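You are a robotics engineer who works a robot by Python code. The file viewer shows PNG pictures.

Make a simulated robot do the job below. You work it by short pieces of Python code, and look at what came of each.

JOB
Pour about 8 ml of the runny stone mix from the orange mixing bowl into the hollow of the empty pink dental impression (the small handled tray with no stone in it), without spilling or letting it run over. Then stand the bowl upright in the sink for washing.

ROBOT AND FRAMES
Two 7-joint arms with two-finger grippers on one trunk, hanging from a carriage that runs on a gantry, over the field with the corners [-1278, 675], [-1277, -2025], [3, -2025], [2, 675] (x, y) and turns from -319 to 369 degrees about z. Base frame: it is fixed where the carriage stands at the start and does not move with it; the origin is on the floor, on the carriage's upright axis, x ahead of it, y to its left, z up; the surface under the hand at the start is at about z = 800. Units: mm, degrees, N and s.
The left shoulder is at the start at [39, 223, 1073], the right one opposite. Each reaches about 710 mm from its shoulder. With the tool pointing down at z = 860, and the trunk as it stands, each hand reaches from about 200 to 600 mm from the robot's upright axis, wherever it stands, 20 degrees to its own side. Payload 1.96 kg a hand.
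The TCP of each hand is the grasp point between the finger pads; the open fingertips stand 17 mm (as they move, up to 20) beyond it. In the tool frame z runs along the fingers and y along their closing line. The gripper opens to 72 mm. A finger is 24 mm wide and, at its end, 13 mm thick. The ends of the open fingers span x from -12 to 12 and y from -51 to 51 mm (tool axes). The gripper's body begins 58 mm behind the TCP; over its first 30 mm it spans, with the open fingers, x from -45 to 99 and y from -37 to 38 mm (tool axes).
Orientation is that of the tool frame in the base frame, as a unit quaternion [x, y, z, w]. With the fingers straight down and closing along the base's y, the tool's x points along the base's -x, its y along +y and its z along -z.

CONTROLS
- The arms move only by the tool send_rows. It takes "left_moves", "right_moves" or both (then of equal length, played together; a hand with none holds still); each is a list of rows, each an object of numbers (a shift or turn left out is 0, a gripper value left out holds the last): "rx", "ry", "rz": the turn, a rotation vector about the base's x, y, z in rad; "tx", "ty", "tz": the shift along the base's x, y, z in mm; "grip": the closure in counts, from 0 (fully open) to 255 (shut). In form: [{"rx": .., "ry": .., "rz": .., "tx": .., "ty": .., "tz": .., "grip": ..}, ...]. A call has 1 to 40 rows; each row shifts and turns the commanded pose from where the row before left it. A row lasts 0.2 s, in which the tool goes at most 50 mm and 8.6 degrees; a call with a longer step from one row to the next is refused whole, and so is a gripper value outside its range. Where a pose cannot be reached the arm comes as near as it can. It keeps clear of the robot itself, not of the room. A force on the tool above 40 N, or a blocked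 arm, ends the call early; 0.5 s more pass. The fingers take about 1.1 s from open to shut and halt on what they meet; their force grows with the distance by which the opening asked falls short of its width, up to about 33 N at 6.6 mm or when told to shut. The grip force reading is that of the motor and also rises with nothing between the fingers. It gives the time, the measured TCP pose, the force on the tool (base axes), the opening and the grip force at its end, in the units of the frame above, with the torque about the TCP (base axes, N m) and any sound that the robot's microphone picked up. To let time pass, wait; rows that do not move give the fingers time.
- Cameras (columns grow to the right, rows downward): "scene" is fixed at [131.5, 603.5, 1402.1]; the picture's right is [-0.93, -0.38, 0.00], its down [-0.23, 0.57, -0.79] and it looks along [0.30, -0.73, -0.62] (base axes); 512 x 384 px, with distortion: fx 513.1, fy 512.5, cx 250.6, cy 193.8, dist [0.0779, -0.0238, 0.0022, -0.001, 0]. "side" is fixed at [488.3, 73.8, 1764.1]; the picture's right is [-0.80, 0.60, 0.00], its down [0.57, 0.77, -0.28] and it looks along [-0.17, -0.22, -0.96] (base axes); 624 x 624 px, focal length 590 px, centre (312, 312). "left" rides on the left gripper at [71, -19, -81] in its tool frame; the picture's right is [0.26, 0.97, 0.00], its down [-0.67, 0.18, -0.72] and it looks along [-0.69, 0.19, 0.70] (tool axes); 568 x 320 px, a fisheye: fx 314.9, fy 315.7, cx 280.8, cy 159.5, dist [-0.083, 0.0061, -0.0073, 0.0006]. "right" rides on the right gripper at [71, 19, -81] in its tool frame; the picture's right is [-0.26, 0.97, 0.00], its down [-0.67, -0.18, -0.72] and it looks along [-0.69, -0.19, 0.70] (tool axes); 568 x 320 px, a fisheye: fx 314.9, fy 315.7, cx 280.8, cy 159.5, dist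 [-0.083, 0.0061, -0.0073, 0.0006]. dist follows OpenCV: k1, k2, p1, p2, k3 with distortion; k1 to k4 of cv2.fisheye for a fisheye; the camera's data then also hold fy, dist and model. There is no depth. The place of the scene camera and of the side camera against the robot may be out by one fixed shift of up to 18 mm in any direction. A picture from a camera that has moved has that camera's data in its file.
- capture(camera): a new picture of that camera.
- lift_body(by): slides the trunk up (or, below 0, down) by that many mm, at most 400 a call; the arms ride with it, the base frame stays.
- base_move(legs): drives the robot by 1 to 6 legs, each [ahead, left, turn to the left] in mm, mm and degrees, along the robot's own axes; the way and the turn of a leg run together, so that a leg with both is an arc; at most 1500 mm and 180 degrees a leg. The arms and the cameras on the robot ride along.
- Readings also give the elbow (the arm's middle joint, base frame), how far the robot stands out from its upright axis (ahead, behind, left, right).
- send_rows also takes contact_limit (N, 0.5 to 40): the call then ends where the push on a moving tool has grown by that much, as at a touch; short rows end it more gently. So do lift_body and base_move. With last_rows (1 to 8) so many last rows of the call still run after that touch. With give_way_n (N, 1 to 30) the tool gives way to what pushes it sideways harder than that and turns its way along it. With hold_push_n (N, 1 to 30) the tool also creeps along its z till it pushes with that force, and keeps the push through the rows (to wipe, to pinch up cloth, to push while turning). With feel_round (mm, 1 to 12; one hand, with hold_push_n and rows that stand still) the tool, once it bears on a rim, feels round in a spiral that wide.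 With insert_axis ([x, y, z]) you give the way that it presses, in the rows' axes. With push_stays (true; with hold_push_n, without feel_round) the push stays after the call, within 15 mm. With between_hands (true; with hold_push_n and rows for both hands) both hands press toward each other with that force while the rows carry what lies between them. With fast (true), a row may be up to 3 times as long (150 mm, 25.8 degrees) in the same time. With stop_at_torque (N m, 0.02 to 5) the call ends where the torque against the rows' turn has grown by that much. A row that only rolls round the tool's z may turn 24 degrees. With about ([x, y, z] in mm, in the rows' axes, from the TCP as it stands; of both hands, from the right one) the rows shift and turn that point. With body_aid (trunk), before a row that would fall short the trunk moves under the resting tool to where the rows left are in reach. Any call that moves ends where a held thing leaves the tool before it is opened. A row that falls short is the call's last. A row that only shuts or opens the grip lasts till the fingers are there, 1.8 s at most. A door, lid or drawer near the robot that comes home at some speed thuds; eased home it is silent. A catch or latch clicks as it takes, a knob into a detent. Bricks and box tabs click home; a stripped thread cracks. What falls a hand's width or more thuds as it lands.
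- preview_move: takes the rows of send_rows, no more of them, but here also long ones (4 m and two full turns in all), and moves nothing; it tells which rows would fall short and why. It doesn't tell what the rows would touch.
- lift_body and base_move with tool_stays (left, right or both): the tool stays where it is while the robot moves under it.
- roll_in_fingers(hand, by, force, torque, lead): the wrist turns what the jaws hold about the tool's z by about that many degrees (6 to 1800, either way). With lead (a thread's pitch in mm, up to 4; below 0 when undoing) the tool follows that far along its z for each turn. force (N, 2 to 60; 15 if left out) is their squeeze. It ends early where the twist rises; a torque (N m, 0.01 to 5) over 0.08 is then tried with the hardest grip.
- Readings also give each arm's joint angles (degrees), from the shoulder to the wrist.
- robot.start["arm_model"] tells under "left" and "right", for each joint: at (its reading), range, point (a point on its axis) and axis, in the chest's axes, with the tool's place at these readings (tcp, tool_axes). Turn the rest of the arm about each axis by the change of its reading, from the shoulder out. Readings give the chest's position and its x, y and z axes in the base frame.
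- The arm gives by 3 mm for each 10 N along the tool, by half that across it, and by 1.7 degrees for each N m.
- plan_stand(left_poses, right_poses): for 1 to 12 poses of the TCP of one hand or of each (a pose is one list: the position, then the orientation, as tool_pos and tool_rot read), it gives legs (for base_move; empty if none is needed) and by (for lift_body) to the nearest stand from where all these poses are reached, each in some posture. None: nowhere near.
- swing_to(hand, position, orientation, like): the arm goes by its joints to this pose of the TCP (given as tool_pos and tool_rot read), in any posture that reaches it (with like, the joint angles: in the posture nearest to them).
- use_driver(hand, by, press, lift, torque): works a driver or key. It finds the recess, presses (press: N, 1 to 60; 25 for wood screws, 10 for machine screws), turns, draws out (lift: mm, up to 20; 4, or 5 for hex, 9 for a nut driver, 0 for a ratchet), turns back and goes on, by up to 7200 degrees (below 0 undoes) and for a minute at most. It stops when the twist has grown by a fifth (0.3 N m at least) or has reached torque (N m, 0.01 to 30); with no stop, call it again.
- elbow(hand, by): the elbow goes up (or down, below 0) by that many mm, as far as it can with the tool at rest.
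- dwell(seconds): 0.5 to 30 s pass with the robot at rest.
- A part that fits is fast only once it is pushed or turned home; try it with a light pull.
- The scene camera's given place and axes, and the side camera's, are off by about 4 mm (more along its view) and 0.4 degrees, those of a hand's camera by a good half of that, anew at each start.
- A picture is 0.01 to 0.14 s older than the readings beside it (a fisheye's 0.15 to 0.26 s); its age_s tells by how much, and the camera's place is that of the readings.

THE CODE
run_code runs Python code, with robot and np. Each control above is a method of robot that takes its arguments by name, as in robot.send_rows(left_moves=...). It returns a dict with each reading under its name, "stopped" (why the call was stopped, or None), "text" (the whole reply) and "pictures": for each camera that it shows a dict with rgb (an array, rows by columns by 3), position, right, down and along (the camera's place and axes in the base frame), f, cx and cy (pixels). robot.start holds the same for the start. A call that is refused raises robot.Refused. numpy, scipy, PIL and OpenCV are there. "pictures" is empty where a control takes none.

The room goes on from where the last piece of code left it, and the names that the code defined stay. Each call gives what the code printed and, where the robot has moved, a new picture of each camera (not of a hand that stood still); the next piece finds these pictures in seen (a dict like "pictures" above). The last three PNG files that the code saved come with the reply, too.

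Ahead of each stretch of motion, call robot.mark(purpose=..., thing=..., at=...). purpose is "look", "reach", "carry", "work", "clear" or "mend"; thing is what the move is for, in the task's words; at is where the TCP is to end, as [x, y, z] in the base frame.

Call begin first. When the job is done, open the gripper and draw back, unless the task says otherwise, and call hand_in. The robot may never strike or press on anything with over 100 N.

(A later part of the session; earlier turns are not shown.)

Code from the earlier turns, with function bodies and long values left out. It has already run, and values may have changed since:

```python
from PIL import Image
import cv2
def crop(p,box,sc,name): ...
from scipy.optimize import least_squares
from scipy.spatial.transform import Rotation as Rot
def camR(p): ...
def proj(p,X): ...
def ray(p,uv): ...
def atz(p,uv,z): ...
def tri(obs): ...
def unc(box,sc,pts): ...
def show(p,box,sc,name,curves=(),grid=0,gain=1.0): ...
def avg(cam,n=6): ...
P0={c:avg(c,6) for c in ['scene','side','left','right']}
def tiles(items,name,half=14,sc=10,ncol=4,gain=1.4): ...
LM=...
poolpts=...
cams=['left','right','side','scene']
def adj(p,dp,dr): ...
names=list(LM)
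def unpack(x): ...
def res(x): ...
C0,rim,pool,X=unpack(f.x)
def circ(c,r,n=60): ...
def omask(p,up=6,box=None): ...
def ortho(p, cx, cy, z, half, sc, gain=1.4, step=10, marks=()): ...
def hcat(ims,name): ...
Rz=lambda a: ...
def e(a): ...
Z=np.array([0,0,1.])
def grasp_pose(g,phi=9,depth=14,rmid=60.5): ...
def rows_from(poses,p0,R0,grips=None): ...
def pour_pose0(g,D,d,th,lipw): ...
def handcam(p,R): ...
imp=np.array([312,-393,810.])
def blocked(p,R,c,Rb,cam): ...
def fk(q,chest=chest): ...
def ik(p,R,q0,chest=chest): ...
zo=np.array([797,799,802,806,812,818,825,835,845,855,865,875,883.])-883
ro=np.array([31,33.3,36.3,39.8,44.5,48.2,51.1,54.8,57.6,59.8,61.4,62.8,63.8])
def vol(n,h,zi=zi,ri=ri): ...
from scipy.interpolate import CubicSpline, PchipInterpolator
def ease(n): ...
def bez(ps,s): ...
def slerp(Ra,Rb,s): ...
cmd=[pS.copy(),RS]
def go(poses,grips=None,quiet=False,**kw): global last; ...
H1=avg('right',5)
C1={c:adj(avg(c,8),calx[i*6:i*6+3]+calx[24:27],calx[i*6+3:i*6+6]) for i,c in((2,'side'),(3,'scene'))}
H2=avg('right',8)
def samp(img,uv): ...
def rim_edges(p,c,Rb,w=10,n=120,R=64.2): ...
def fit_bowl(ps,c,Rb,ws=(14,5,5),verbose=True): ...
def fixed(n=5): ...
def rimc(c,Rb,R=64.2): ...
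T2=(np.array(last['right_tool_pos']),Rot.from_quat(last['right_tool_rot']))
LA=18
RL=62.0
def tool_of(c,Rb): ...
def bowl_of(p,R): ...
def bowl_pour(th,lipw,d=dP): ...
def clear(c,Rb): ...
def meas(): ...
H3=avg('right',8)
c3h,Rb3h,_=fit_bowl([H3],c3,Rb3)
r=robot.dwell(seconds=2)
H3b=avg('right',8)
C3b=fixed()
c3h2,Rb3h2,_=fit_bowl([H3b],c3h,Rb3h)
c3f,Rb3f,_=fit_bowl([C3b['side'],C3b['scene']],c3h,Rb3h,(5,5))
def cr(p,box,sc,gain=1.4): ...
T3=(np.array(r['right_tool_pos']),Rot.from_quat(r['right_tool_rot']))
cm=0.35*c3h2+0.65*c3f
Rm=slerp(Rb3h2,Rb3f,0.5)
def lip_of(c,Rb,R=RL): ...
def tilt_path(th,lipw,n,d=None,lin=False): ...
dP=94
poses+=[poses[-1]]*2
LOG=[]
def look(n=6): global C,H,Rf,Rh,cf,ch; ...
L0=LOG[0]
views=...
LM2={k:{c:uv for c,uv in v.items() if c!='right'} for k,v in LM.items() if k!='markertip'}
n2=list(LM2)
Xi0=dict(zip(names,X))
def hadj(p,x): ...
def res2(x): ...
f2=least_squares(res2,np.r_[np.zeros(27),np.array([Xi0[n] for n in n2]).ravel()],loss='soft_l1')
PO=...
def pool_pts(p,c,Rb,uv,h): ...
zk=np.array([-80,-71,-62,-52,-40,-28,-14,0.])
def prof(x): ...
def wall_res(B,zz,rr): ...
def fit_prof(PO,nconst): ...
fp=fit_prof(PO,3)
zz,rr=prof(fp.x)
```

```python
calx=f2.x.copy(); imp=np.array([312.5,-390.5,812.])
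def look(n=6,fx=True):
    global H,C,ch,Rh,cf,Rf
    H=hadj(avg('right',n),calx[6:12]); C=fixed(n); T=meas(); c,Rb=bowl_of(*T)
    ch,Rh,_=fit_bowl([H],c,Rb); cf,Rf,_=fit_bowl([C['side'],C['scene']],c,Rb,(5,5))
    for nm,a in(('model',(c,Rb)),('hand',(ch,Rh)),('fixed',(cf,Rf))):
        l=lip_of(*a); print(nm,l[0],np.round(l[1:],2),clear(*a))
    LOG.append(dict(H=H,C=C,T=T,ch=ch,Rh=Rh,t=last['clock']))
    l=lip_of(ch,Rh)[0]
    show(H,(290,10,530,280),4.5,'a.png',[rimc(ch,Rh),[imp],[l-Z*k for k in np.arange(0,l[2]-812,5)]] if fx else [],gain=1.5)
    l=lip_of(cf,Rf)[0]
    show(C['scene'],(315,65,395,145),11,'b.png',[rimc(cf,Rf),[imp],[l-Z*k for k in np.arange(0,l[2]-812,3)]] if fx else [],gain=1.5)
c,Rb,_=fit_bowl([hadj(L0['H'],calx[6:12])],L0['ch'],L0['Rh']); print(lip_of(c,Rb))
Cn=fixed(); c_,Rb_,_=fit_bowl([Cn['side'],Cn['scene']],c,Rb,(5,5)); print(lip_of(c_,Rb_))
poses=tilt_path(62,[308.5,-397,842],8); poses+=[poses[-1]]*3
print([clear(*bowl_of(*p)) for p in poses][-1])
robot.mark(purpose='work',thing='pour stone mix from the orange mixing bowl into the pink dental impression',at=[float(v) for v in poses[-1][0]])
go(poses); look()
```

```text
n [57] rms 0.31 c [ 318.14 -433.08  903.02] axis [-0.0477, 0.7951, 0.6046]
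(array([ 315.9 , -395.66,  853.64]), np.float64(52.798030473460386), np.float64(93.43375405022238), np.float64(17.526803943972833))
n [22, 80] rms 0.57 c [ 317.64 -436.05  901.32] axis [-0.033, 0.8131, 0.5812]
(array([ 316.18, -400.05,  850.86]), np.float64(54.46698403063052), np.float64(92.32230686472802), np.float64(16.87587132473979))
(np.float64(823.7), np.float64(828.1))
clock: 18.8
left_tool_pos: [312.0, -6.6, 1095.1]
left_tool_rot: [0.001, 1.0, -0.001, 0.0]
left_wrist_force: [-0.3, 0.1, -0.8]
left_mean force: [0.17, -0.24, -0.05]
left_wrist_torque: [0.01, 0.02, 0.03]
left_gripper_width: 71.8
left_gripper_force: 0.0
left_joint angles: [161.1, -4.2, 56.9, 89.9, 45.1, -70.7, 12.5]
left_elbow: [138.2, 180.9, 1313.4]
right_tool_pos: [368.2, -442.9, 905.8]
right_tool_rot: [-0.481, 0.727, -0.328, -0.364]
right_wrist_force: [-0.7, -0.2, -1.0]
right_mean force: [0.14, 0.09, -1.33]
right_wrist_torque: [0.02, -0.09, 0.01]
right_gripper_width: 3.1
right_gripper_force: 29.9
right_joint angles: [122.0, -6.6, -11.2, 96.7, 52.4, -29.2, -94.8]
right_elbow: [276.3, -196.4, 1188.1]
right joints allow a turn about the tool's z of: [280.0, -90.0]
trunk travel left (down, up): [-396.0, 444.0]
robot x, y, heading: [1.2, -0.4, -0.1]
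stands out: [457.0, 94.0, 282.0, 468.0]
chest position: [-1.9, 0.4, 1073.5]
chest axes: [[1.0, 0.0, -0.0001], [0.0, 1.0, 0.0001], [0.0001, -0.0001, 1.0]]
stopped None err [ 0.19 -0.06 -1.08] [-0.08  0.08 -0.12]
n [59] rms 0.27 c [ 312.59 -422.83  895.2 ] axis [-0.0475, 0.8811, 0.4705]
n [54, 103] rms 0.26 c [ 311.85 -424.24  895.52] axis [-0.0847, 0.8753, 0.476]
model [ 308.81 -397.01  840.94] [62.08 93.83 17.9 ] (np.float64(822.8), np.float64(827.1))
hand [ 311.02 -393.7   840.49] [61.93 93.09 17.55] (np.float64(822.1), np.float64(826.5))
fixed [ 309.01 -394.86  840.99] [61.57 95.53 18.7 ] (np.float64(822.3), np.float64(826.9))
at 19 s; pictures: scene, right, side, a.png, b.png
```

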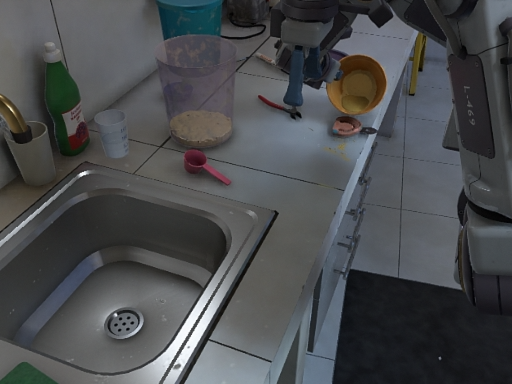

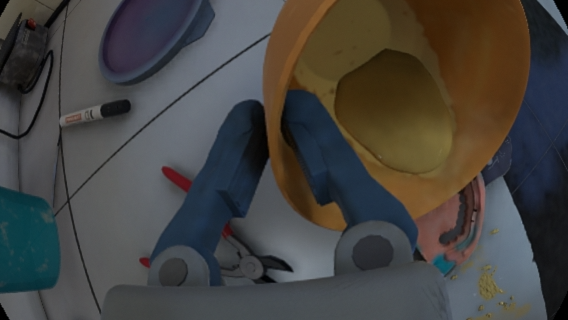

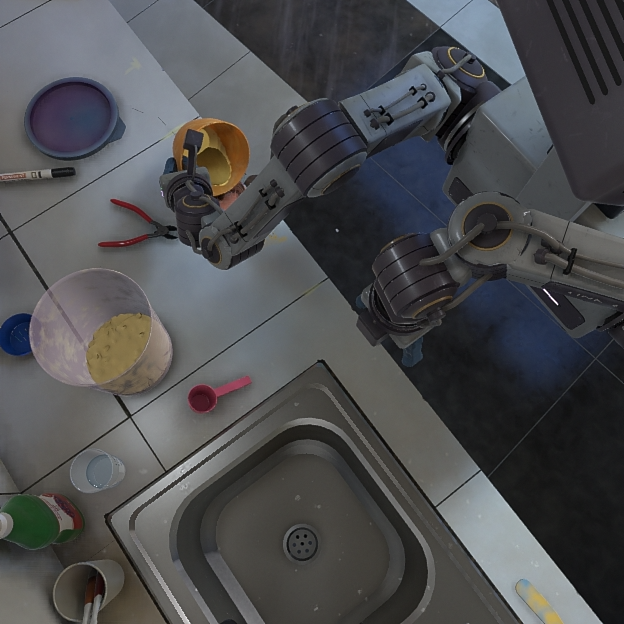

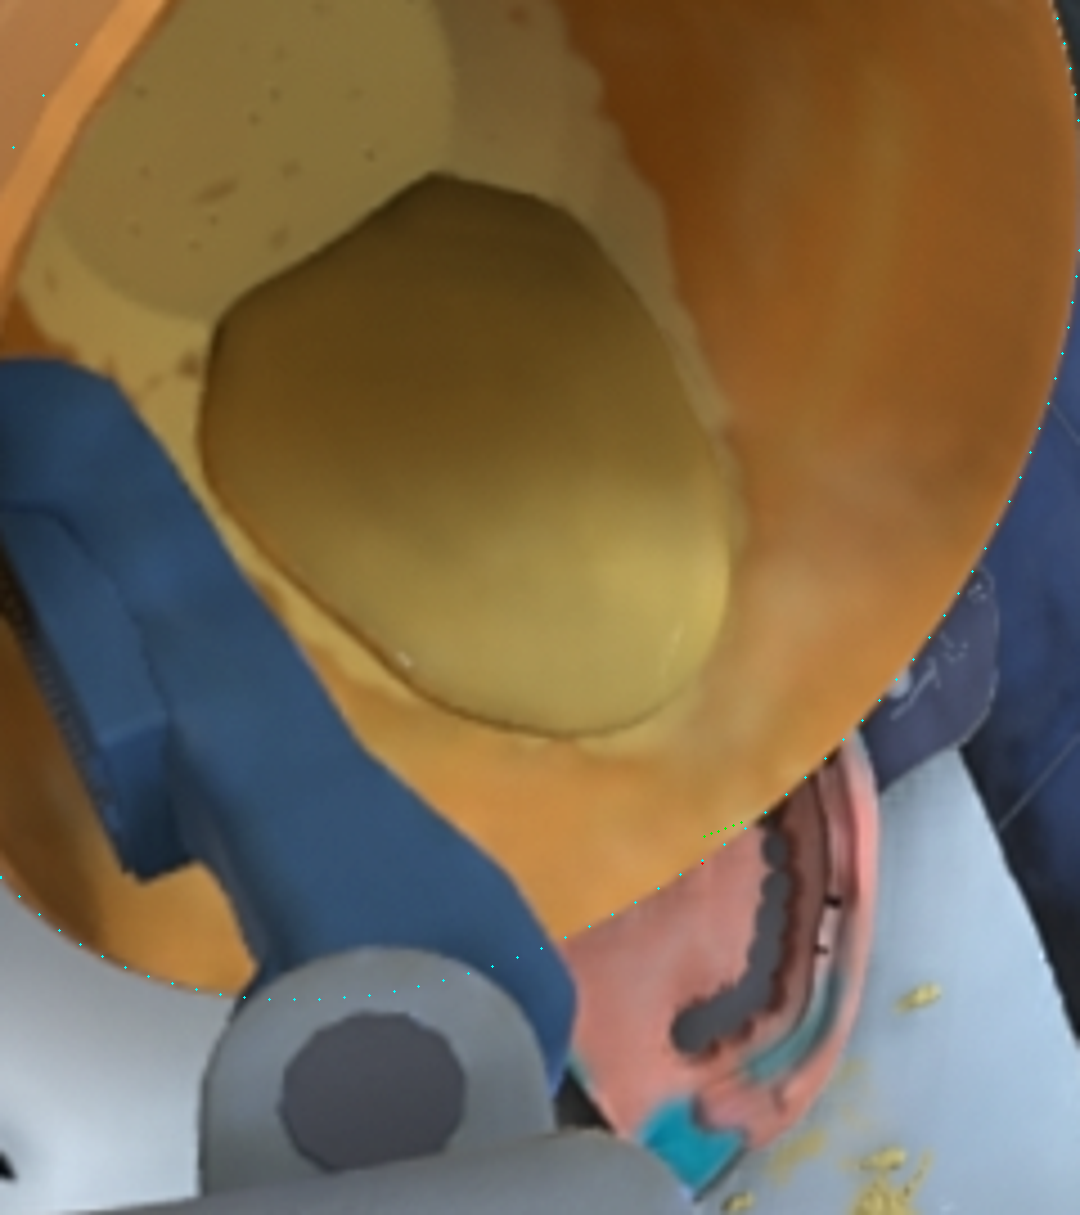

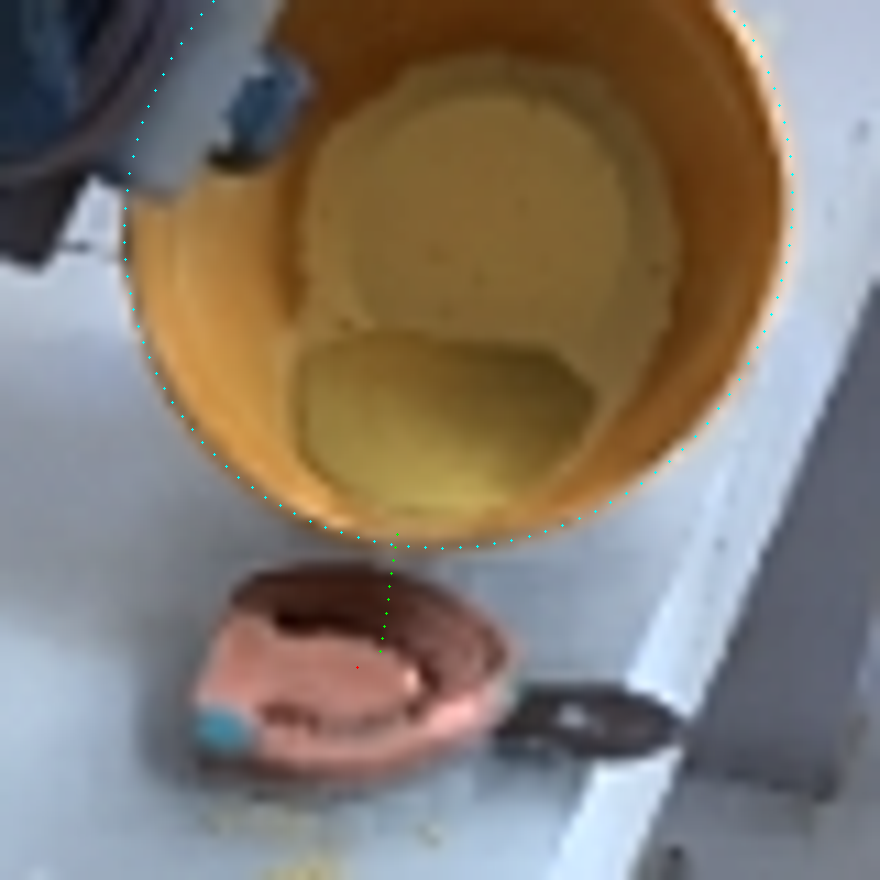

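```python
def rebowl(p,c,Rb):
    q=hadj(p,calx[6:12]); c,Rb,_=fit_bowl([q],c,Rb,verbose=False); return q,c,Rb
PO2=[rebowl(p,c,Rb)+(uv,) for p,c,Rb,uv in PO]
L1=LOG[1]
uv1=unc((290,10),4.5,[(218,322),(255,290),(320,255),(380,210),(435,174),(500,186),(565,212),(630,290),(680,380),(720,470),(730,570),(718,640),(680,692),(630,725),(570,737),(500,725),(430,695),(350,635),(280,570),(220,500),(202,440),(207,380)])
PO2.append((L1['H'],L1['ch'],L1['Rh'],uv1))
fp=fit_prof(PO2,1); zz,rr=prof(fp.x); print(fp.fun.round(1))
for th in range(62,74,1):
    t=np.radians(th); print(th,round(vol([-np.sin(t),0,np.cos(t)],-np.sin(t)*rr[-1],zz,rr),1),end='; ')
print()
for (p,c,Rb,uv),h in zip(PO2,fp.x[9:]):
    B=pool_pts(p,c,Rb,uv,h); print([(int(np.degrees(np.arctan2(b[1],b[0]))),round(float(b[2]),1),round(float(np.hypot(b[0],b[1])),1)) for b in B])
hcat([ortho(p,c[0],c[1]-15,c[2]+h,55,4) for (p,c,Rb,uv),h in list(zip(PO2,fp.x[9:]))[1:]],'a.png')
p,c,Rb,uv=PO2[-1]; W=atz(p,uv,c[2]+fp.x[-1])
show(L1['C']['scene'],(315,65,395,145),11,'b.png',[W,rimc(c,Rb)],gain=1.5)
show(L1['C']['side'],(170,115,270,225),9,'c.png',[W,rimc(c,Rb)],gain=1.5)
```

```text
cost 30.7 floor -82.1 r [32.59 40.76 46.16 48.87 53.24 55.93 58.19 61.36] h [-73.34 -68.83 -62.4  -58.67] V [33.61 23.49 23.51 21.24]
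[ 1.6  0.4  0.1  0.  -0.2 -0.9 -0.6 -0.6  0.4  0.7  0.3  1.1  0.4  0.6 -0.5 -1.7  1.  -0.4 -1.4 -2.  -0.6  0.6  2.   1.2  0.7  0.2 -1.4 -0.   0.9  0.9  0.9
  1.3 -0.2  1.1 -0.8 -0.8 -1.3 -0.4 -0.1 -1.  -0.9 -0.8 -1.1  1.2  0.5 -0.1 -1.7  0.1 -1.1 -1.1 -0.7 -0.7  0.9  1.1  1.   0.4 -0.   0.4  0.4  0.3  0.6  1.
  0.7 -0.6 -0.3 -0.5  0.7  0.5  0.1 -0.1  0.5  0.1  0.2  0.1 -0.5 -1.1 -0.6  1.5 -0.8  0.1 -0.1 -1.7 -0.8]
62 41.9; 63 37.1; 64 32.6; 65 28.3; 66 24.3; 67 20.6; 68 17.1; 69 13.9; 70 11.0; 71 8.5; 72 6.4; 73 4.5; 
[(-95, -73.1, 38.1), (-78, -73.1, 38.7), (-58, -73.2, 38.9), (-40, -73.3, 38.8), (-20, -73.5, 38.8), (0, -73.6, 39.1), (20, -73.7, 38.9), (41, -73.7, 38.8), (64, -73.7, 38.3), (87, -73.6, 38.2), (107, -73.5, 38.4)]
[(-50, -81.5, 29.4), (-44, -81.9, 18.7), (9, -81.8, 6.4), (94, -82.4, 14.3), (107, -83.0, 29.2), (95, -77.2, 34.7), (85, -70.4, 41.4), (76, -64.1, 46.0), (64, -57.4, 48.7), (51, -52.7, 49.0), (38, -49.8, 49.2), (24, -49.7, 48.4), (7, -51.7, 48.2), (-4, -55.3, 47.6), (-16, -60.8, 46.5), (-29, -67.8, 43.9), (-39, -75.1, 37.3)]
[(-38, -81.7, 29.0), (-13, -81.6, 19.1), (46, -81.7, 18.7), (73, -81.4, 29.4), (71, -72.1, 40.0), (65, -63.5, 44.9), (55, -52.3, 49.2), (45, -40.9, 53.4), (35, -33.7, 55.6), (26, -30.8, 55.7), (14, -30.0, 55.6), (3, -32.0, 55.8), (-4, -36.4, 54.8), (-12, -43.7, 52.4), (-22, -53.7, 49.0), (-28, -62.0, 45.4), (-35, -71.3, 40.2)]
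[(-21, -82.2, 29.2), (-10, -82.9, 25.1), (13, -82.0, 22.8), (40, -82.6, 24.3), (58, -82.7, 29.5), (62, -76.7, 36.1), (63, -69.4, 42.4), (57, -57.0, 47.1), (50, -45.0, 50.8), (44, -34.0, 54.2), (35, -24.5, 56.3), (28, -19.2, 57.3), (20, -17.2, 57.4), (12, -17.5, 57.3), (5, -20.3, 56.9), (-1, -25.7, 55.9), (-8, -32.7, 54.5), (-15, -43.0, 51.8), (-21, -53.3, 48.9), (-27, -63.9, 45.5), (-28, -71.1, 41.0), (-25, -76.8, 35.2)]
at 19 s; pictures: a.png, b.png, c.png
```

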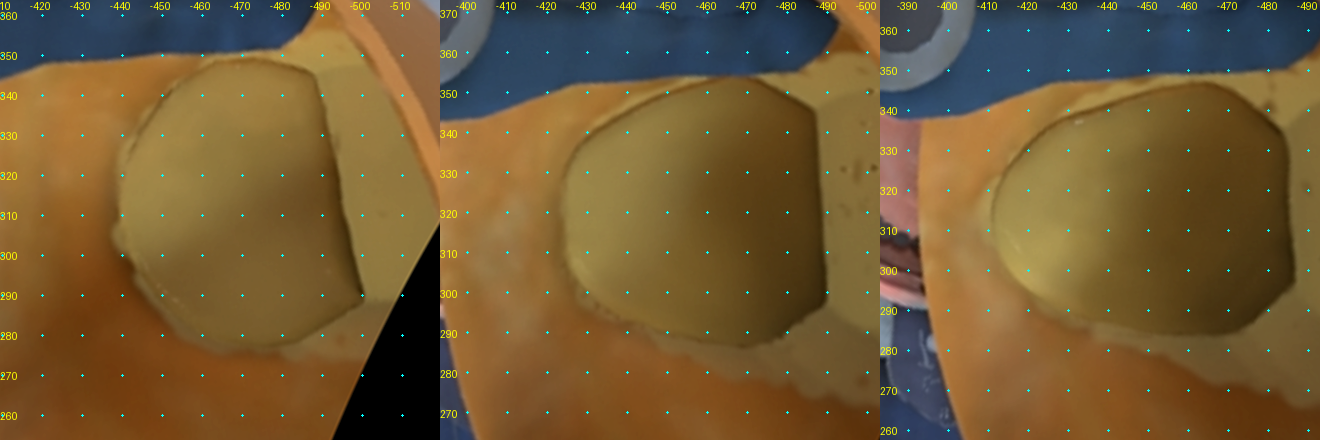

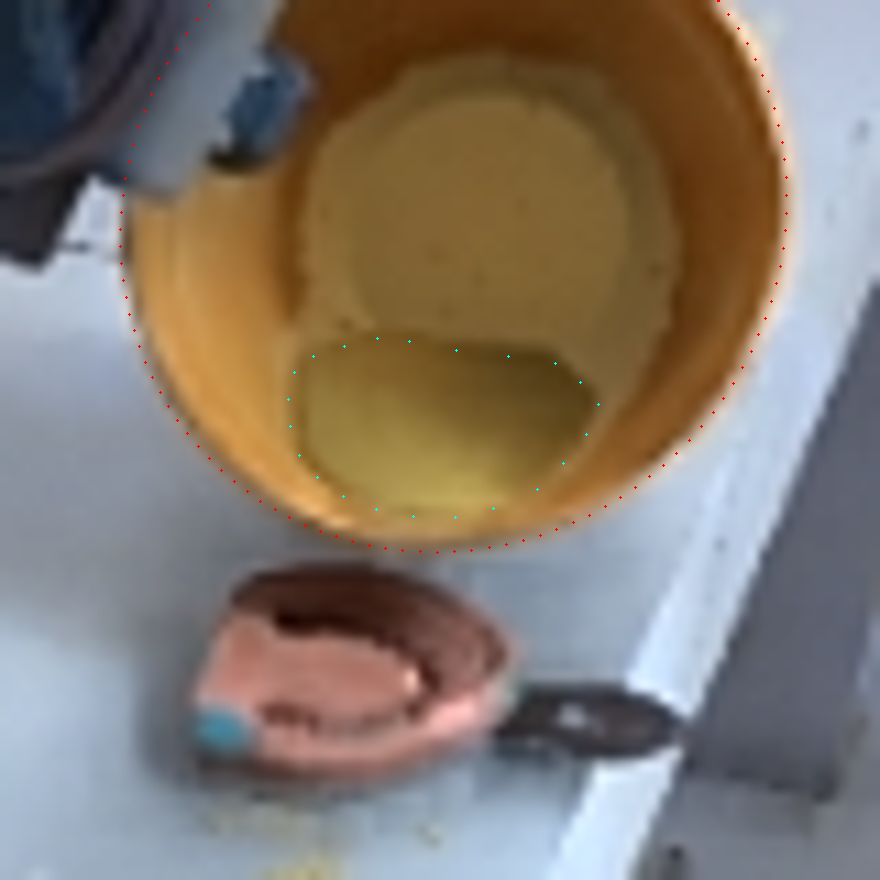

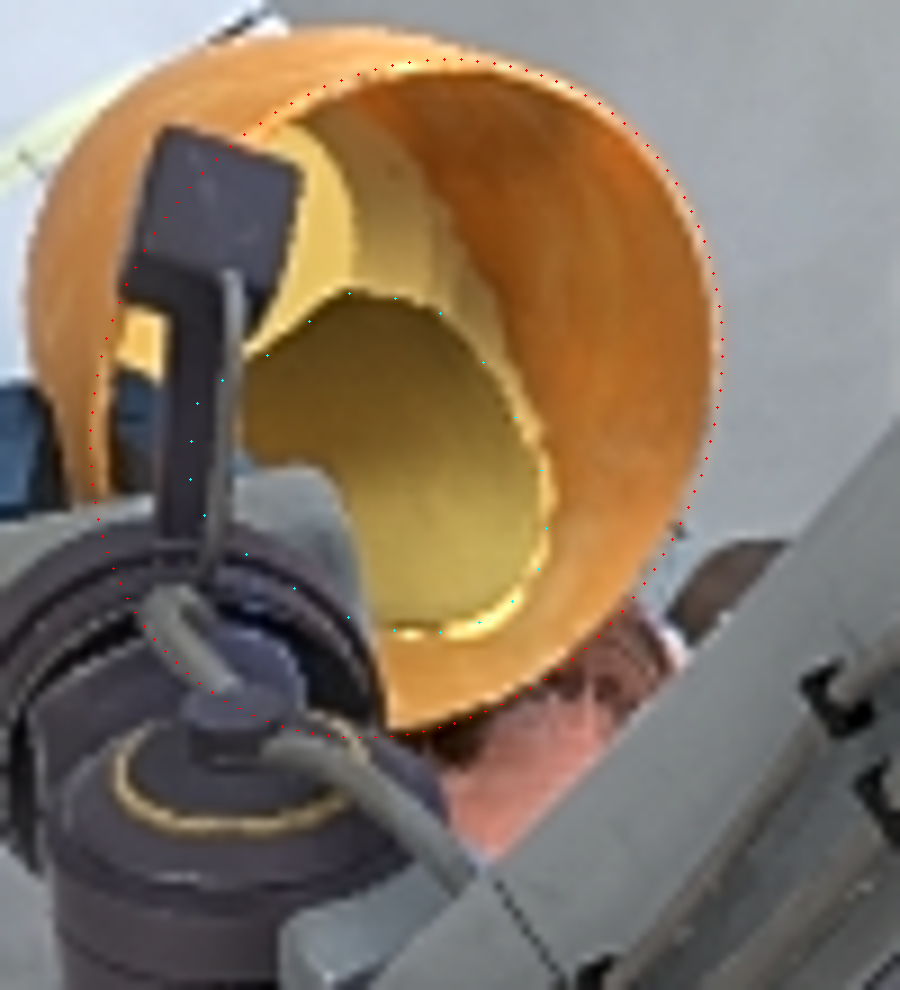

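```python
def plane_hit(p,uv,c,n):
    d=ray(p,uv); t=((c-p['position'])@n)/(d@n); return p['position']+d*t[:,None]
def fit_circle(obs,c,Rb,z0,r0):
    def r(x):
        o=[]
        for p,uv,s in obs:
            B=Rb.inv().apply(plane_hit(p,uv,c+Rb.apply([0,0,x[2]]),Rb.apply(Z))-c); o+=list((np.hypot(B[:,0]-x[0],B[:,1]-x[1])-x[3])/s)
        return o
    f=least_squares(r,[0,0,z0,r0]); print(f.x,np.round(f.fun,1)); return f.x
fit_circle([(L1['H'],unc((290,10),4.5,[(455,90),(440,10),(450,140),(65,250),(130,298),(200,320)]),.5),
 (L1['C']['scene'],unc((315,65),11,[(632,225),(490,92),(347,240),(590,130),(385,140),(605,305)]),1.2),
 (L1['C']['side'],unc((170,115),9,[(355,230),(335,165),(290,125)]),1.2)],L1['ch'],L1['Rh'],-82,29)
PR=hadj(P0['right'],calx[6:12]); H1a=hadj(H1,calx[6:12]); Pn={c:adj(P0[c],calx[i*6:i*6+3]+(calx[24:27] if i>1 else 0),calx[i*6+3:i*6+6]) for i,c in enumerate(cams)}
cu,Ru,_=fit_bowl([H1a,PR,Pn['left'],Pn['side'],Pn['scene']],rim[:3]+[1,2,2],Rot.identity(),(8,5,5,5,5))
fit_circle([(H1a,unc((0,0),2.4,[(718,10),(728,60),(760,103),(800,128),(850,136),(900,120),(945,80),(968,20)]),.6),(PR,poolpts['right'],2),(Pn['side'],poolpts['side'],1.2),(Pn['left'],poolpts['left'],1.2)],cu,Rot.identity(),-72,38)
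cu,Ru,_=fit_bowl([PR,Pn['left'],Pn['side'],Pn['scene']],rim[:3]+[1,2,2],Rot.identity(),(5,5,5,5))
```

```text
[ -1.38  -0.72 -80.22  29.25] [ 0.   0.2  0.5  1.1 -0.5 -0.3  0.6 -0.1 -0.6  0.1 -0.1  0.  -0.6 -0.6 -1. ]
n [58, 81, 67, 75, 47] rms 0.35 c [ 440.11 -280.55  884.26] axis [-0.0069, -0.0013, 1.0]
[  0.68  -0.06 -71.82  37.74] [ 0.9  0.  -0.7  0.3  1.3  0.2 -0.5  0.1 -1.3 -1.1 -0.8 -1.2 -1.  -0.1 -0.1 -0.6 -0.9 -1.6 -1.7 -0.4 -0.2  0.1  0.1 -0.5 -0.   1.5  0.1  1.   1.3  0.4 -0.7
 -0.3 -0.   0.7]
n [81, 67, 76, 47] rms 0.34 c [ 440.11 -280.12  883.66] axis [-0.0089, 0.0177, 0.9998]
at 19 s; pictures: none, as the robot has not moved
```

```python
def step(th,lip,n=5,hold=3,fx=False):
    poses=tilt_path(th,lip,n); poses+=[poses[-1]]*hold
    robot.mark(purpose='work',thing='pour stone mix from the orange mixing bowl into the pink dental impression',at=[float(v) for v in poses[-1][0]])
    go(poses,quiet=True); print({k:last[k] for k in last if k.startswith('right') or k=='clock' or 'sound' in k}); look(fx=fx)
    show(C['side'],(180,135,270,225),9,'c.png',gain=1.5)
step(66,[309.5,-396.5,838.5],6,3)
```

```text
stopped None err [ 0.72 -0.09  1.  ] [ 0.01  0.06 -0.05]
{'clock': 21.2, 'right_tool_pos': [369.4, -437.8, 907.7], 'right_tool_rot': [-0.468, 0.716, -0.354, -0.378], 'right_wrist_force': [-0.4, -0.4, -1.4], 'right_mean force': [0.2, 0.01, -1.44], 'right_wrist_torque': [0.01, -0.06, -0.04], 'right_gripper_width': 3.1, 'right_gripper_force': 30.0, 'right_joint angles': [119.8, -9.1, -11.2, 96.2, 54.9, -29.6, -92.8], 'right_elbow': [275.4, -188.0, 1177.5], "right joints allow a turn about the tool's z of": [270.0, -90.0]}
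n [59] rms 0.32 c [ 314.01 -418.6   895.68] axis [-0.0443, 0.9111, 0.4098]
n [50, 102] rms 0.26 c [ 313.35 -420.16  895.2 ] axis [-0.0627, 0.9063, 0.4179]
model [ 310.25 -396.52  839.57] [65.98 93.93 17.94] (np.float64(825.8), np.float64(828.2))
hand [ 312.78 -393.22  839.12] [65.81 92.78 17.47] (np.float64(825.1), np.float64(827.6))
fixed [ 311.57 -394.32  838.87] [65.3  93.96 17.95] (np.float64(824.3), np.float64(827.1))
at 21 s; pictures: scene, right, side, a.png, b.png, c.png
```

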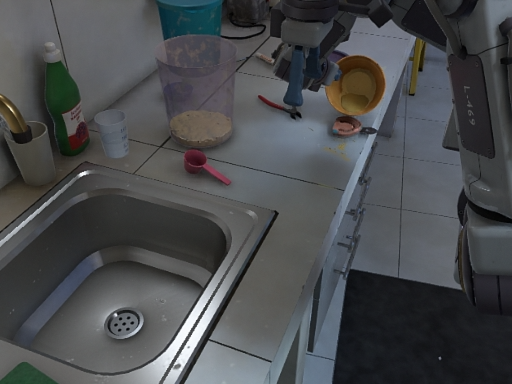

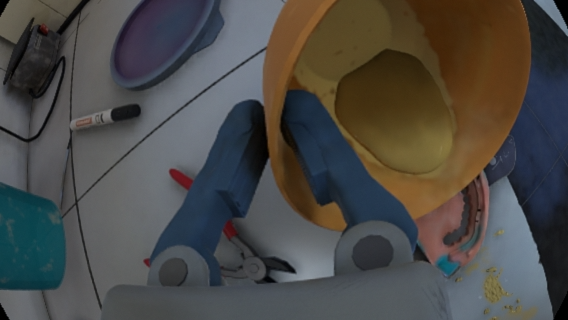

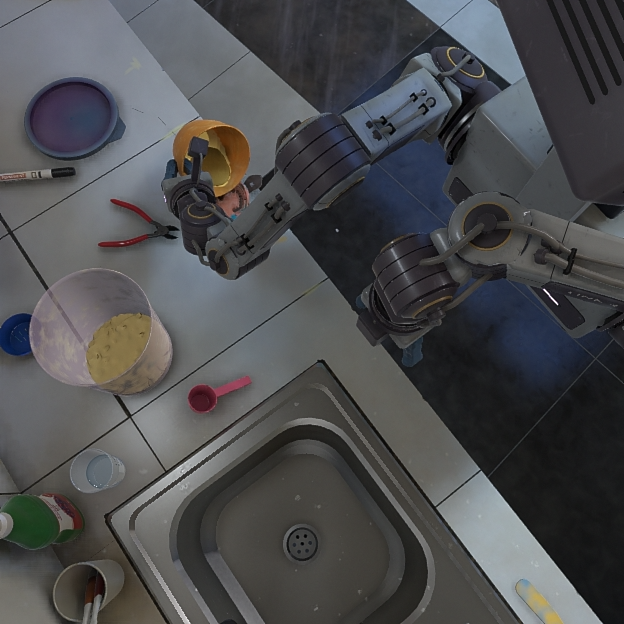

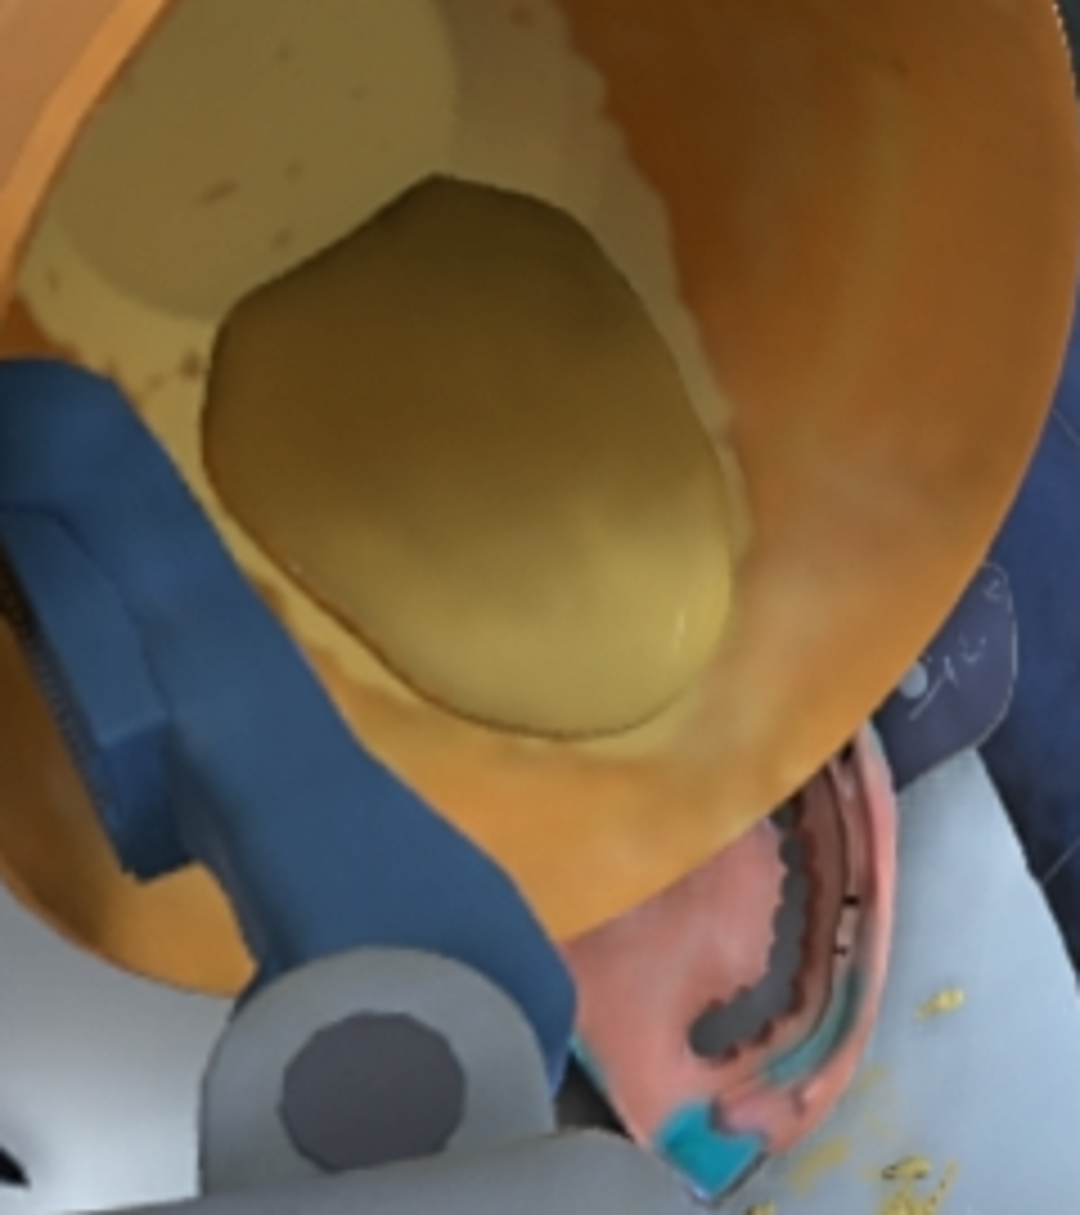

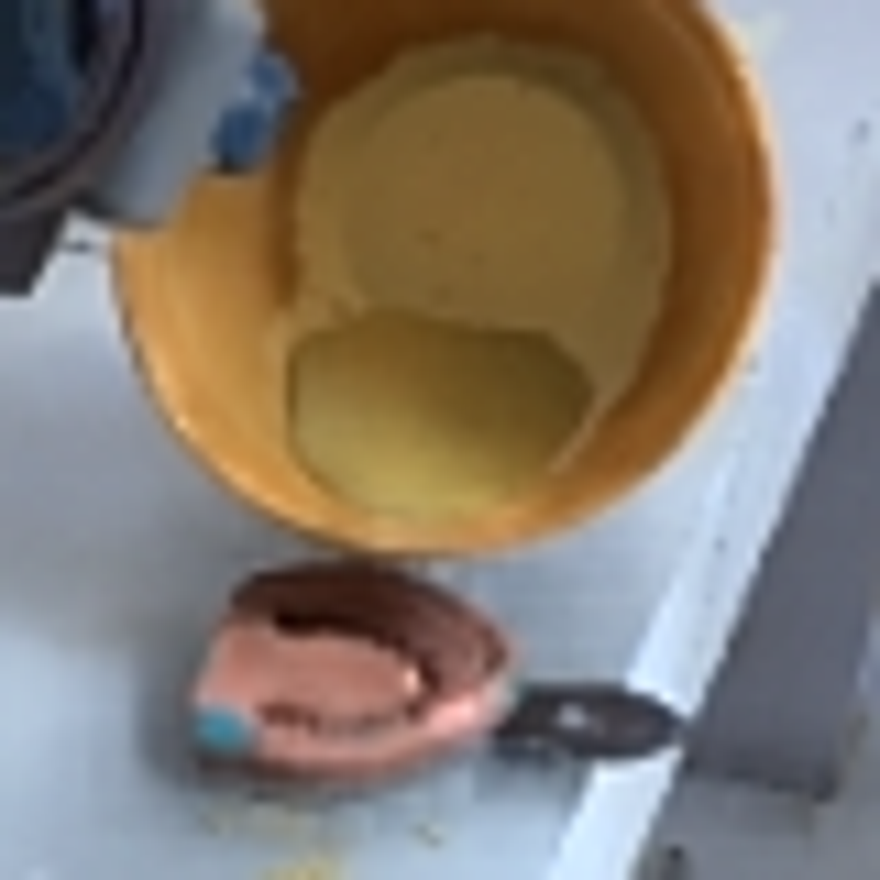

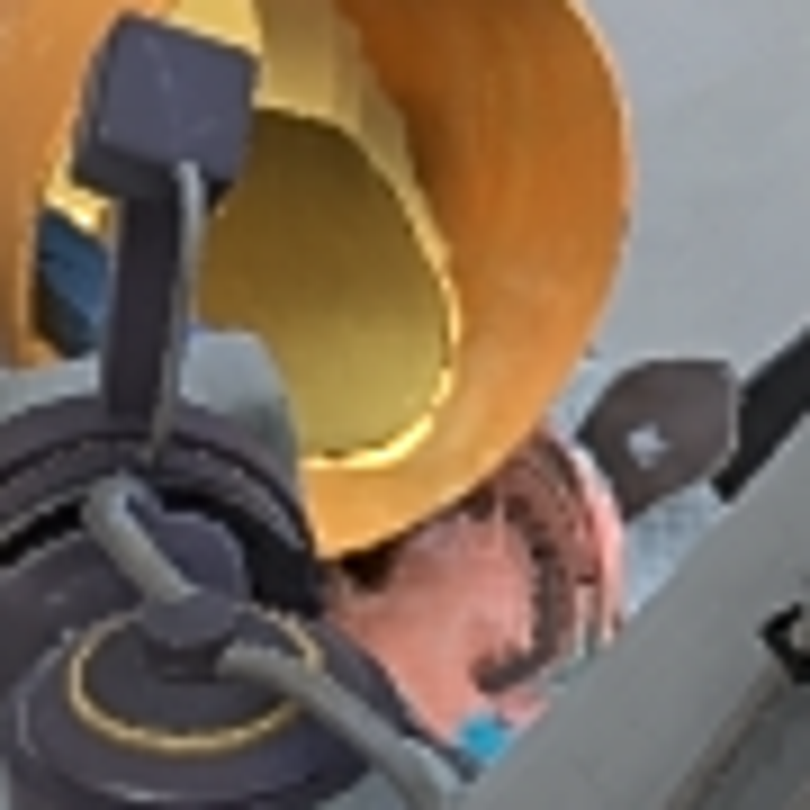

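```python
last=robot.dwell(seconds=3); print(last['text'])
look(fx=False)
hcat([cr(LOG[i]['H'],(310,30,480,220),3,1.5) for i in(1,2,3)],'c.png')
```

```text
clock: 24.2
left_tool_pos: [312.0, -6.6, 1095.1]
left_tool_rot: [0.001, 1.0, -0.001, 0.0]
left_wrist_force: [-0.3, -0.4, 0.8]
left_mean force: [0.17, -0.06, -0.09]
left_wrist_torque: [-0.04, 0.01, 0.0]
left_gripper_width: 71.8
left_gripper_force: 0.1
left_joint angles: [161.1, -4.2, 56.9, 89.9, 45.1, -70.7, 12.5]
left_elbow: [138.2, 180.9, 1313.4]
right_tool_pos: [369.4, -437.7, 907.7]
right_tool_rot: [-0.468, 0.716, -0.354, -0.379]
right_wrist_force: [0.1, 0.1, -2.0]
right_mean force: [-0.14, -0.07, -1.44]
right_wrist_torque: [0.0, -0.1, 0.0]
right_gripper_width: 3.1
right_gripper_force: 29.6
right_joint angles: [119.8, -9.1, -11.2, 96.2, 54.9, -29.6, -92.8]
right_elbow: [275.4, -188.0, 1177.5]
trunk travel left (down, up): [-396.0, 444.0]
robot x, y, heading: [1.2, -0.4, -0.1]
stands out: [457.0, 94.0, 282.0, 463.0]
chest position: [-1.9, 0.4, 1073.5]
chest axes: [[1.0, 0.0, -0.0001], [0.0, 1.0, 0.0001], [0.0001, -0.0001, 1.0]]
n [61] rms 0.33 c [ 314.05 -418.18  895.95] axis [-0.0401, 0.9106, 0.4114]
n [51, 103] rms 0.24 c [ 313.45 -419.37  895.64] axis [-0.0587, 0.9073, 0.4164]
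model [ 310.28 -396.44  839.62] [66.03 93.85 17.84] (np.float64(825.9), np.float64(828.3))
hand [ 312.93 -392.7   839.44] [65.71 92.52 17.3 ] (np.float64(825.3), np.float64(827.9))
fixed [ 311.78 -393.61  839.27] [65.39 93.7  17.78] (np.float64(824.8), np.float64(827.5))
at 24 s; pictures: scene, side, a.png, b.png, c.png
```

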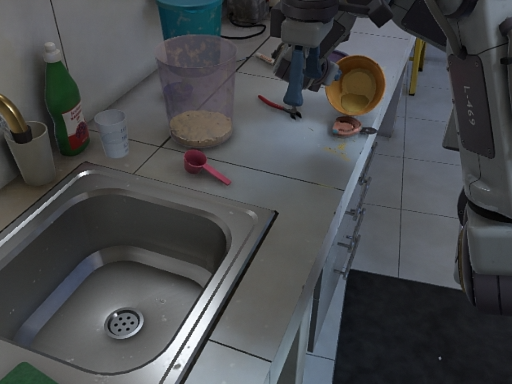

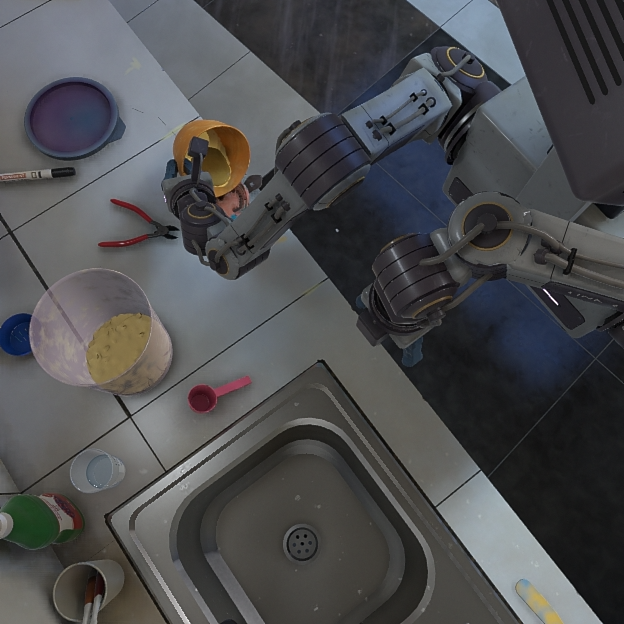

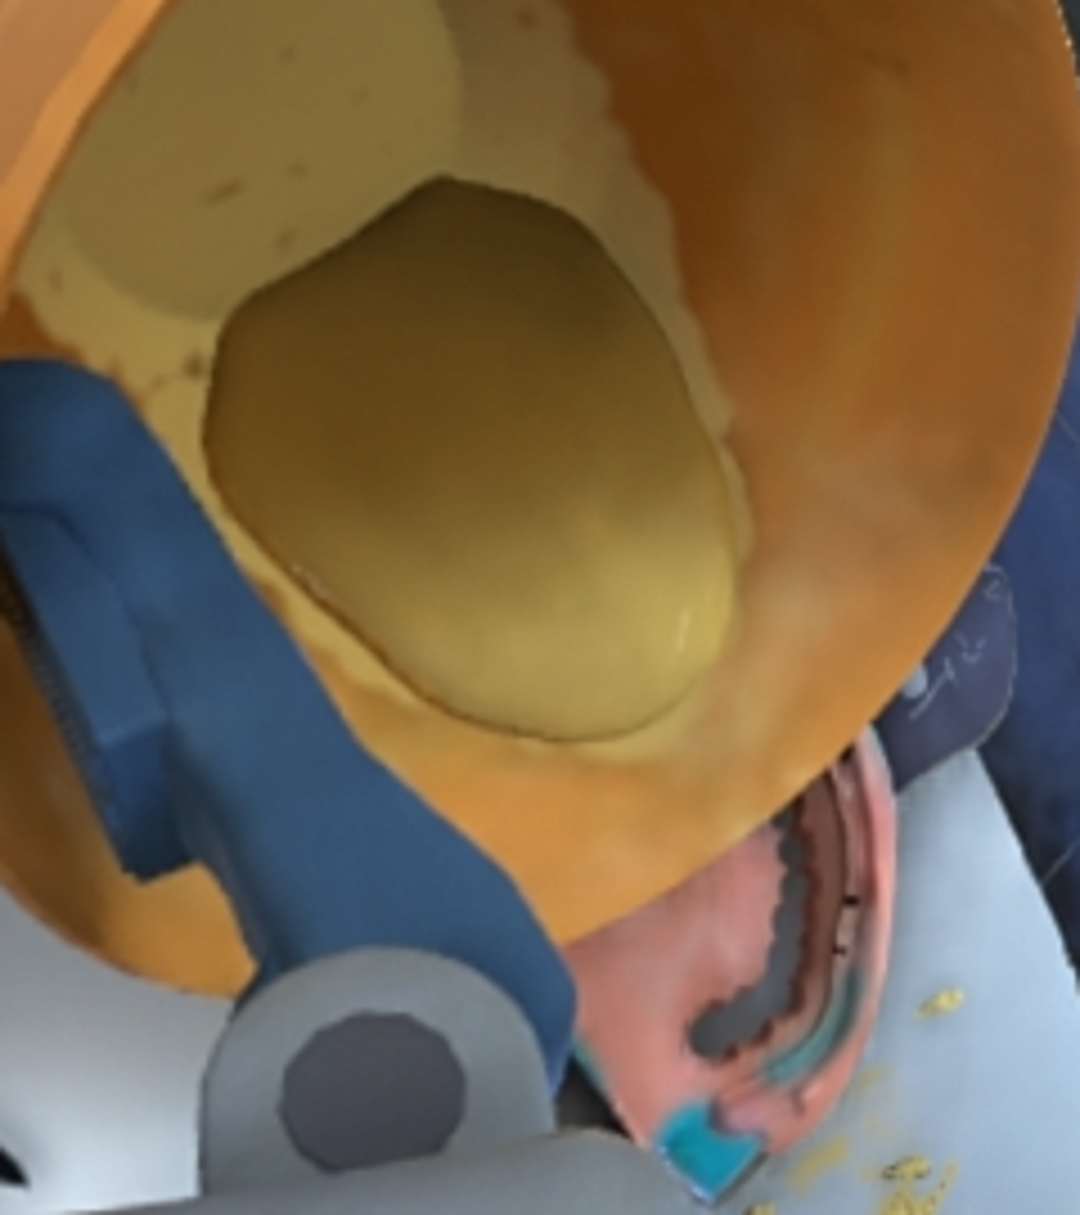

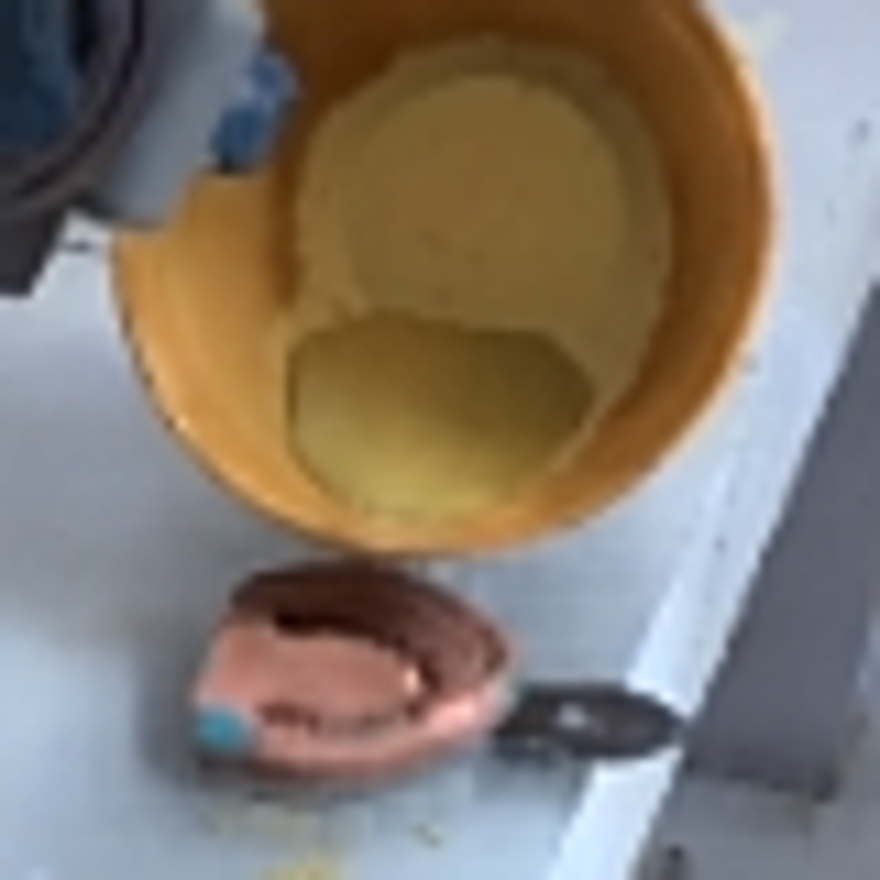

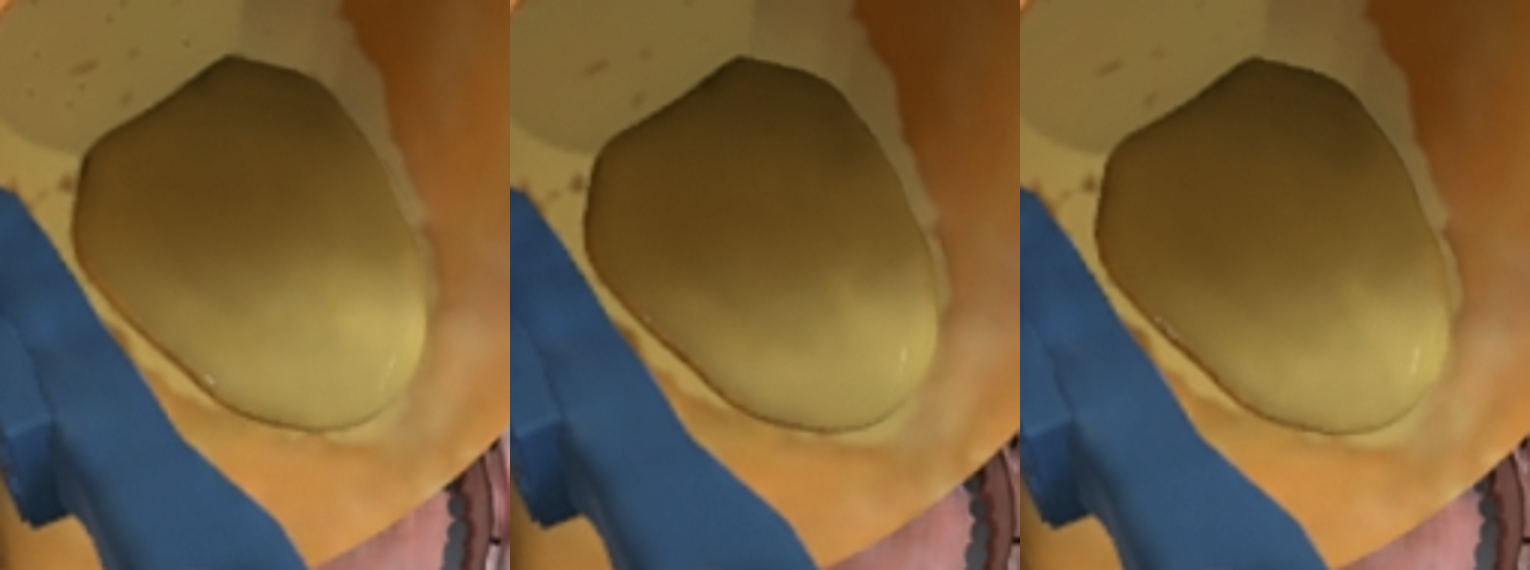

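```python
WB=[]
for i in range(3):
    last=robot.dwell(seconds=10); WB.append(last['right_mean force']); print(last['clock'],last['right_mean force'],last['left_mean force'],last['right_wrist_torque'])
look(fx=False)
def yellow(rgb):
    im=cv2.GaussianBlur(rgb.astype(np.float32),(0,0),0.8)+1e-3
    return (im[...,1]/im[...,0]>0.78)&(im[...,2]/im[...,0]<0.62)&(im[...,0]>35)
def pmask(pts):
    m=np.zeros((320,568),np.uint8); cv2.fillPoly(m,[np.round(unc((290,10),4.5,pts)).astype(np.int32)],1); return m>0
Mout=pmask([(610,935),(700,885),(790,815),(850,765),(880,830),(875,980),(810,1090),(680,1100),(600,1030)])
Min=pmask([(590,790),(680,775),(730,720),(800,770),(700,860),(630,900)])
for L in LOG[1:]:
    y=yellow(L['H']['rgb']); print((y&Min).sum(),(y&Mout).sum())
for i in range(3):
    y=yellow(robot.capture(camera='right')['pictures']['right']['rgb']); print((y&Min).sum(),(y&Mout).sum())
v=H['rgb'].copy(); v[y]=(255,255,0); v[Mout]=v[Mout]//2+np.array([0,0,100],np.uint8); v[Min]=v[Min]//2+np.array([0,100,0],np.uint8); Image.fromarray(v).resize((1136,640)).save('c.png')
```

```text
34.2 [0.03, -0.04, -1.52] [0.01, 0.04, 0.02] [0.02, -0.09, 0.01]
44.2 [0.05, 0.03, -1.48] [-0.1, -0.03, 0.05] [0.03, -0.06, 0.04]
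54.2 [-0.03, 0.03, -1.48] [-0.01, 0.08, -0.01] [0.03, -0.07, 0.01]
n [62] rms 0.37 c [ 314.73 -416.71  897.24] axis [-0.0117, 0.9047, 0.4258]
n [49, 102] rms 0.24 c [ 314.12 -417.83  896.62] axis [-0.03, 0.9031, 0.4284]
model [ 310.28 -396.44  839.62] [66.03 93.85 17.84] (np.float64(825.9), np.float64(828.3))
hand [ 314.39 -390.31  841.14] [64.8  90.74 16.55] (np.float64(826.0), np.float64(827.2))
fixed [ 313.24 -391.28  840.6 ] [64.63 91.9  17.03] (np.float64(825.2), np.float64(826.6))
46 0
52 0
59 0
110 8
104 7
97 8
114 8
at 54 s; pictures: scene, side, a.png, b.png, c.png
```

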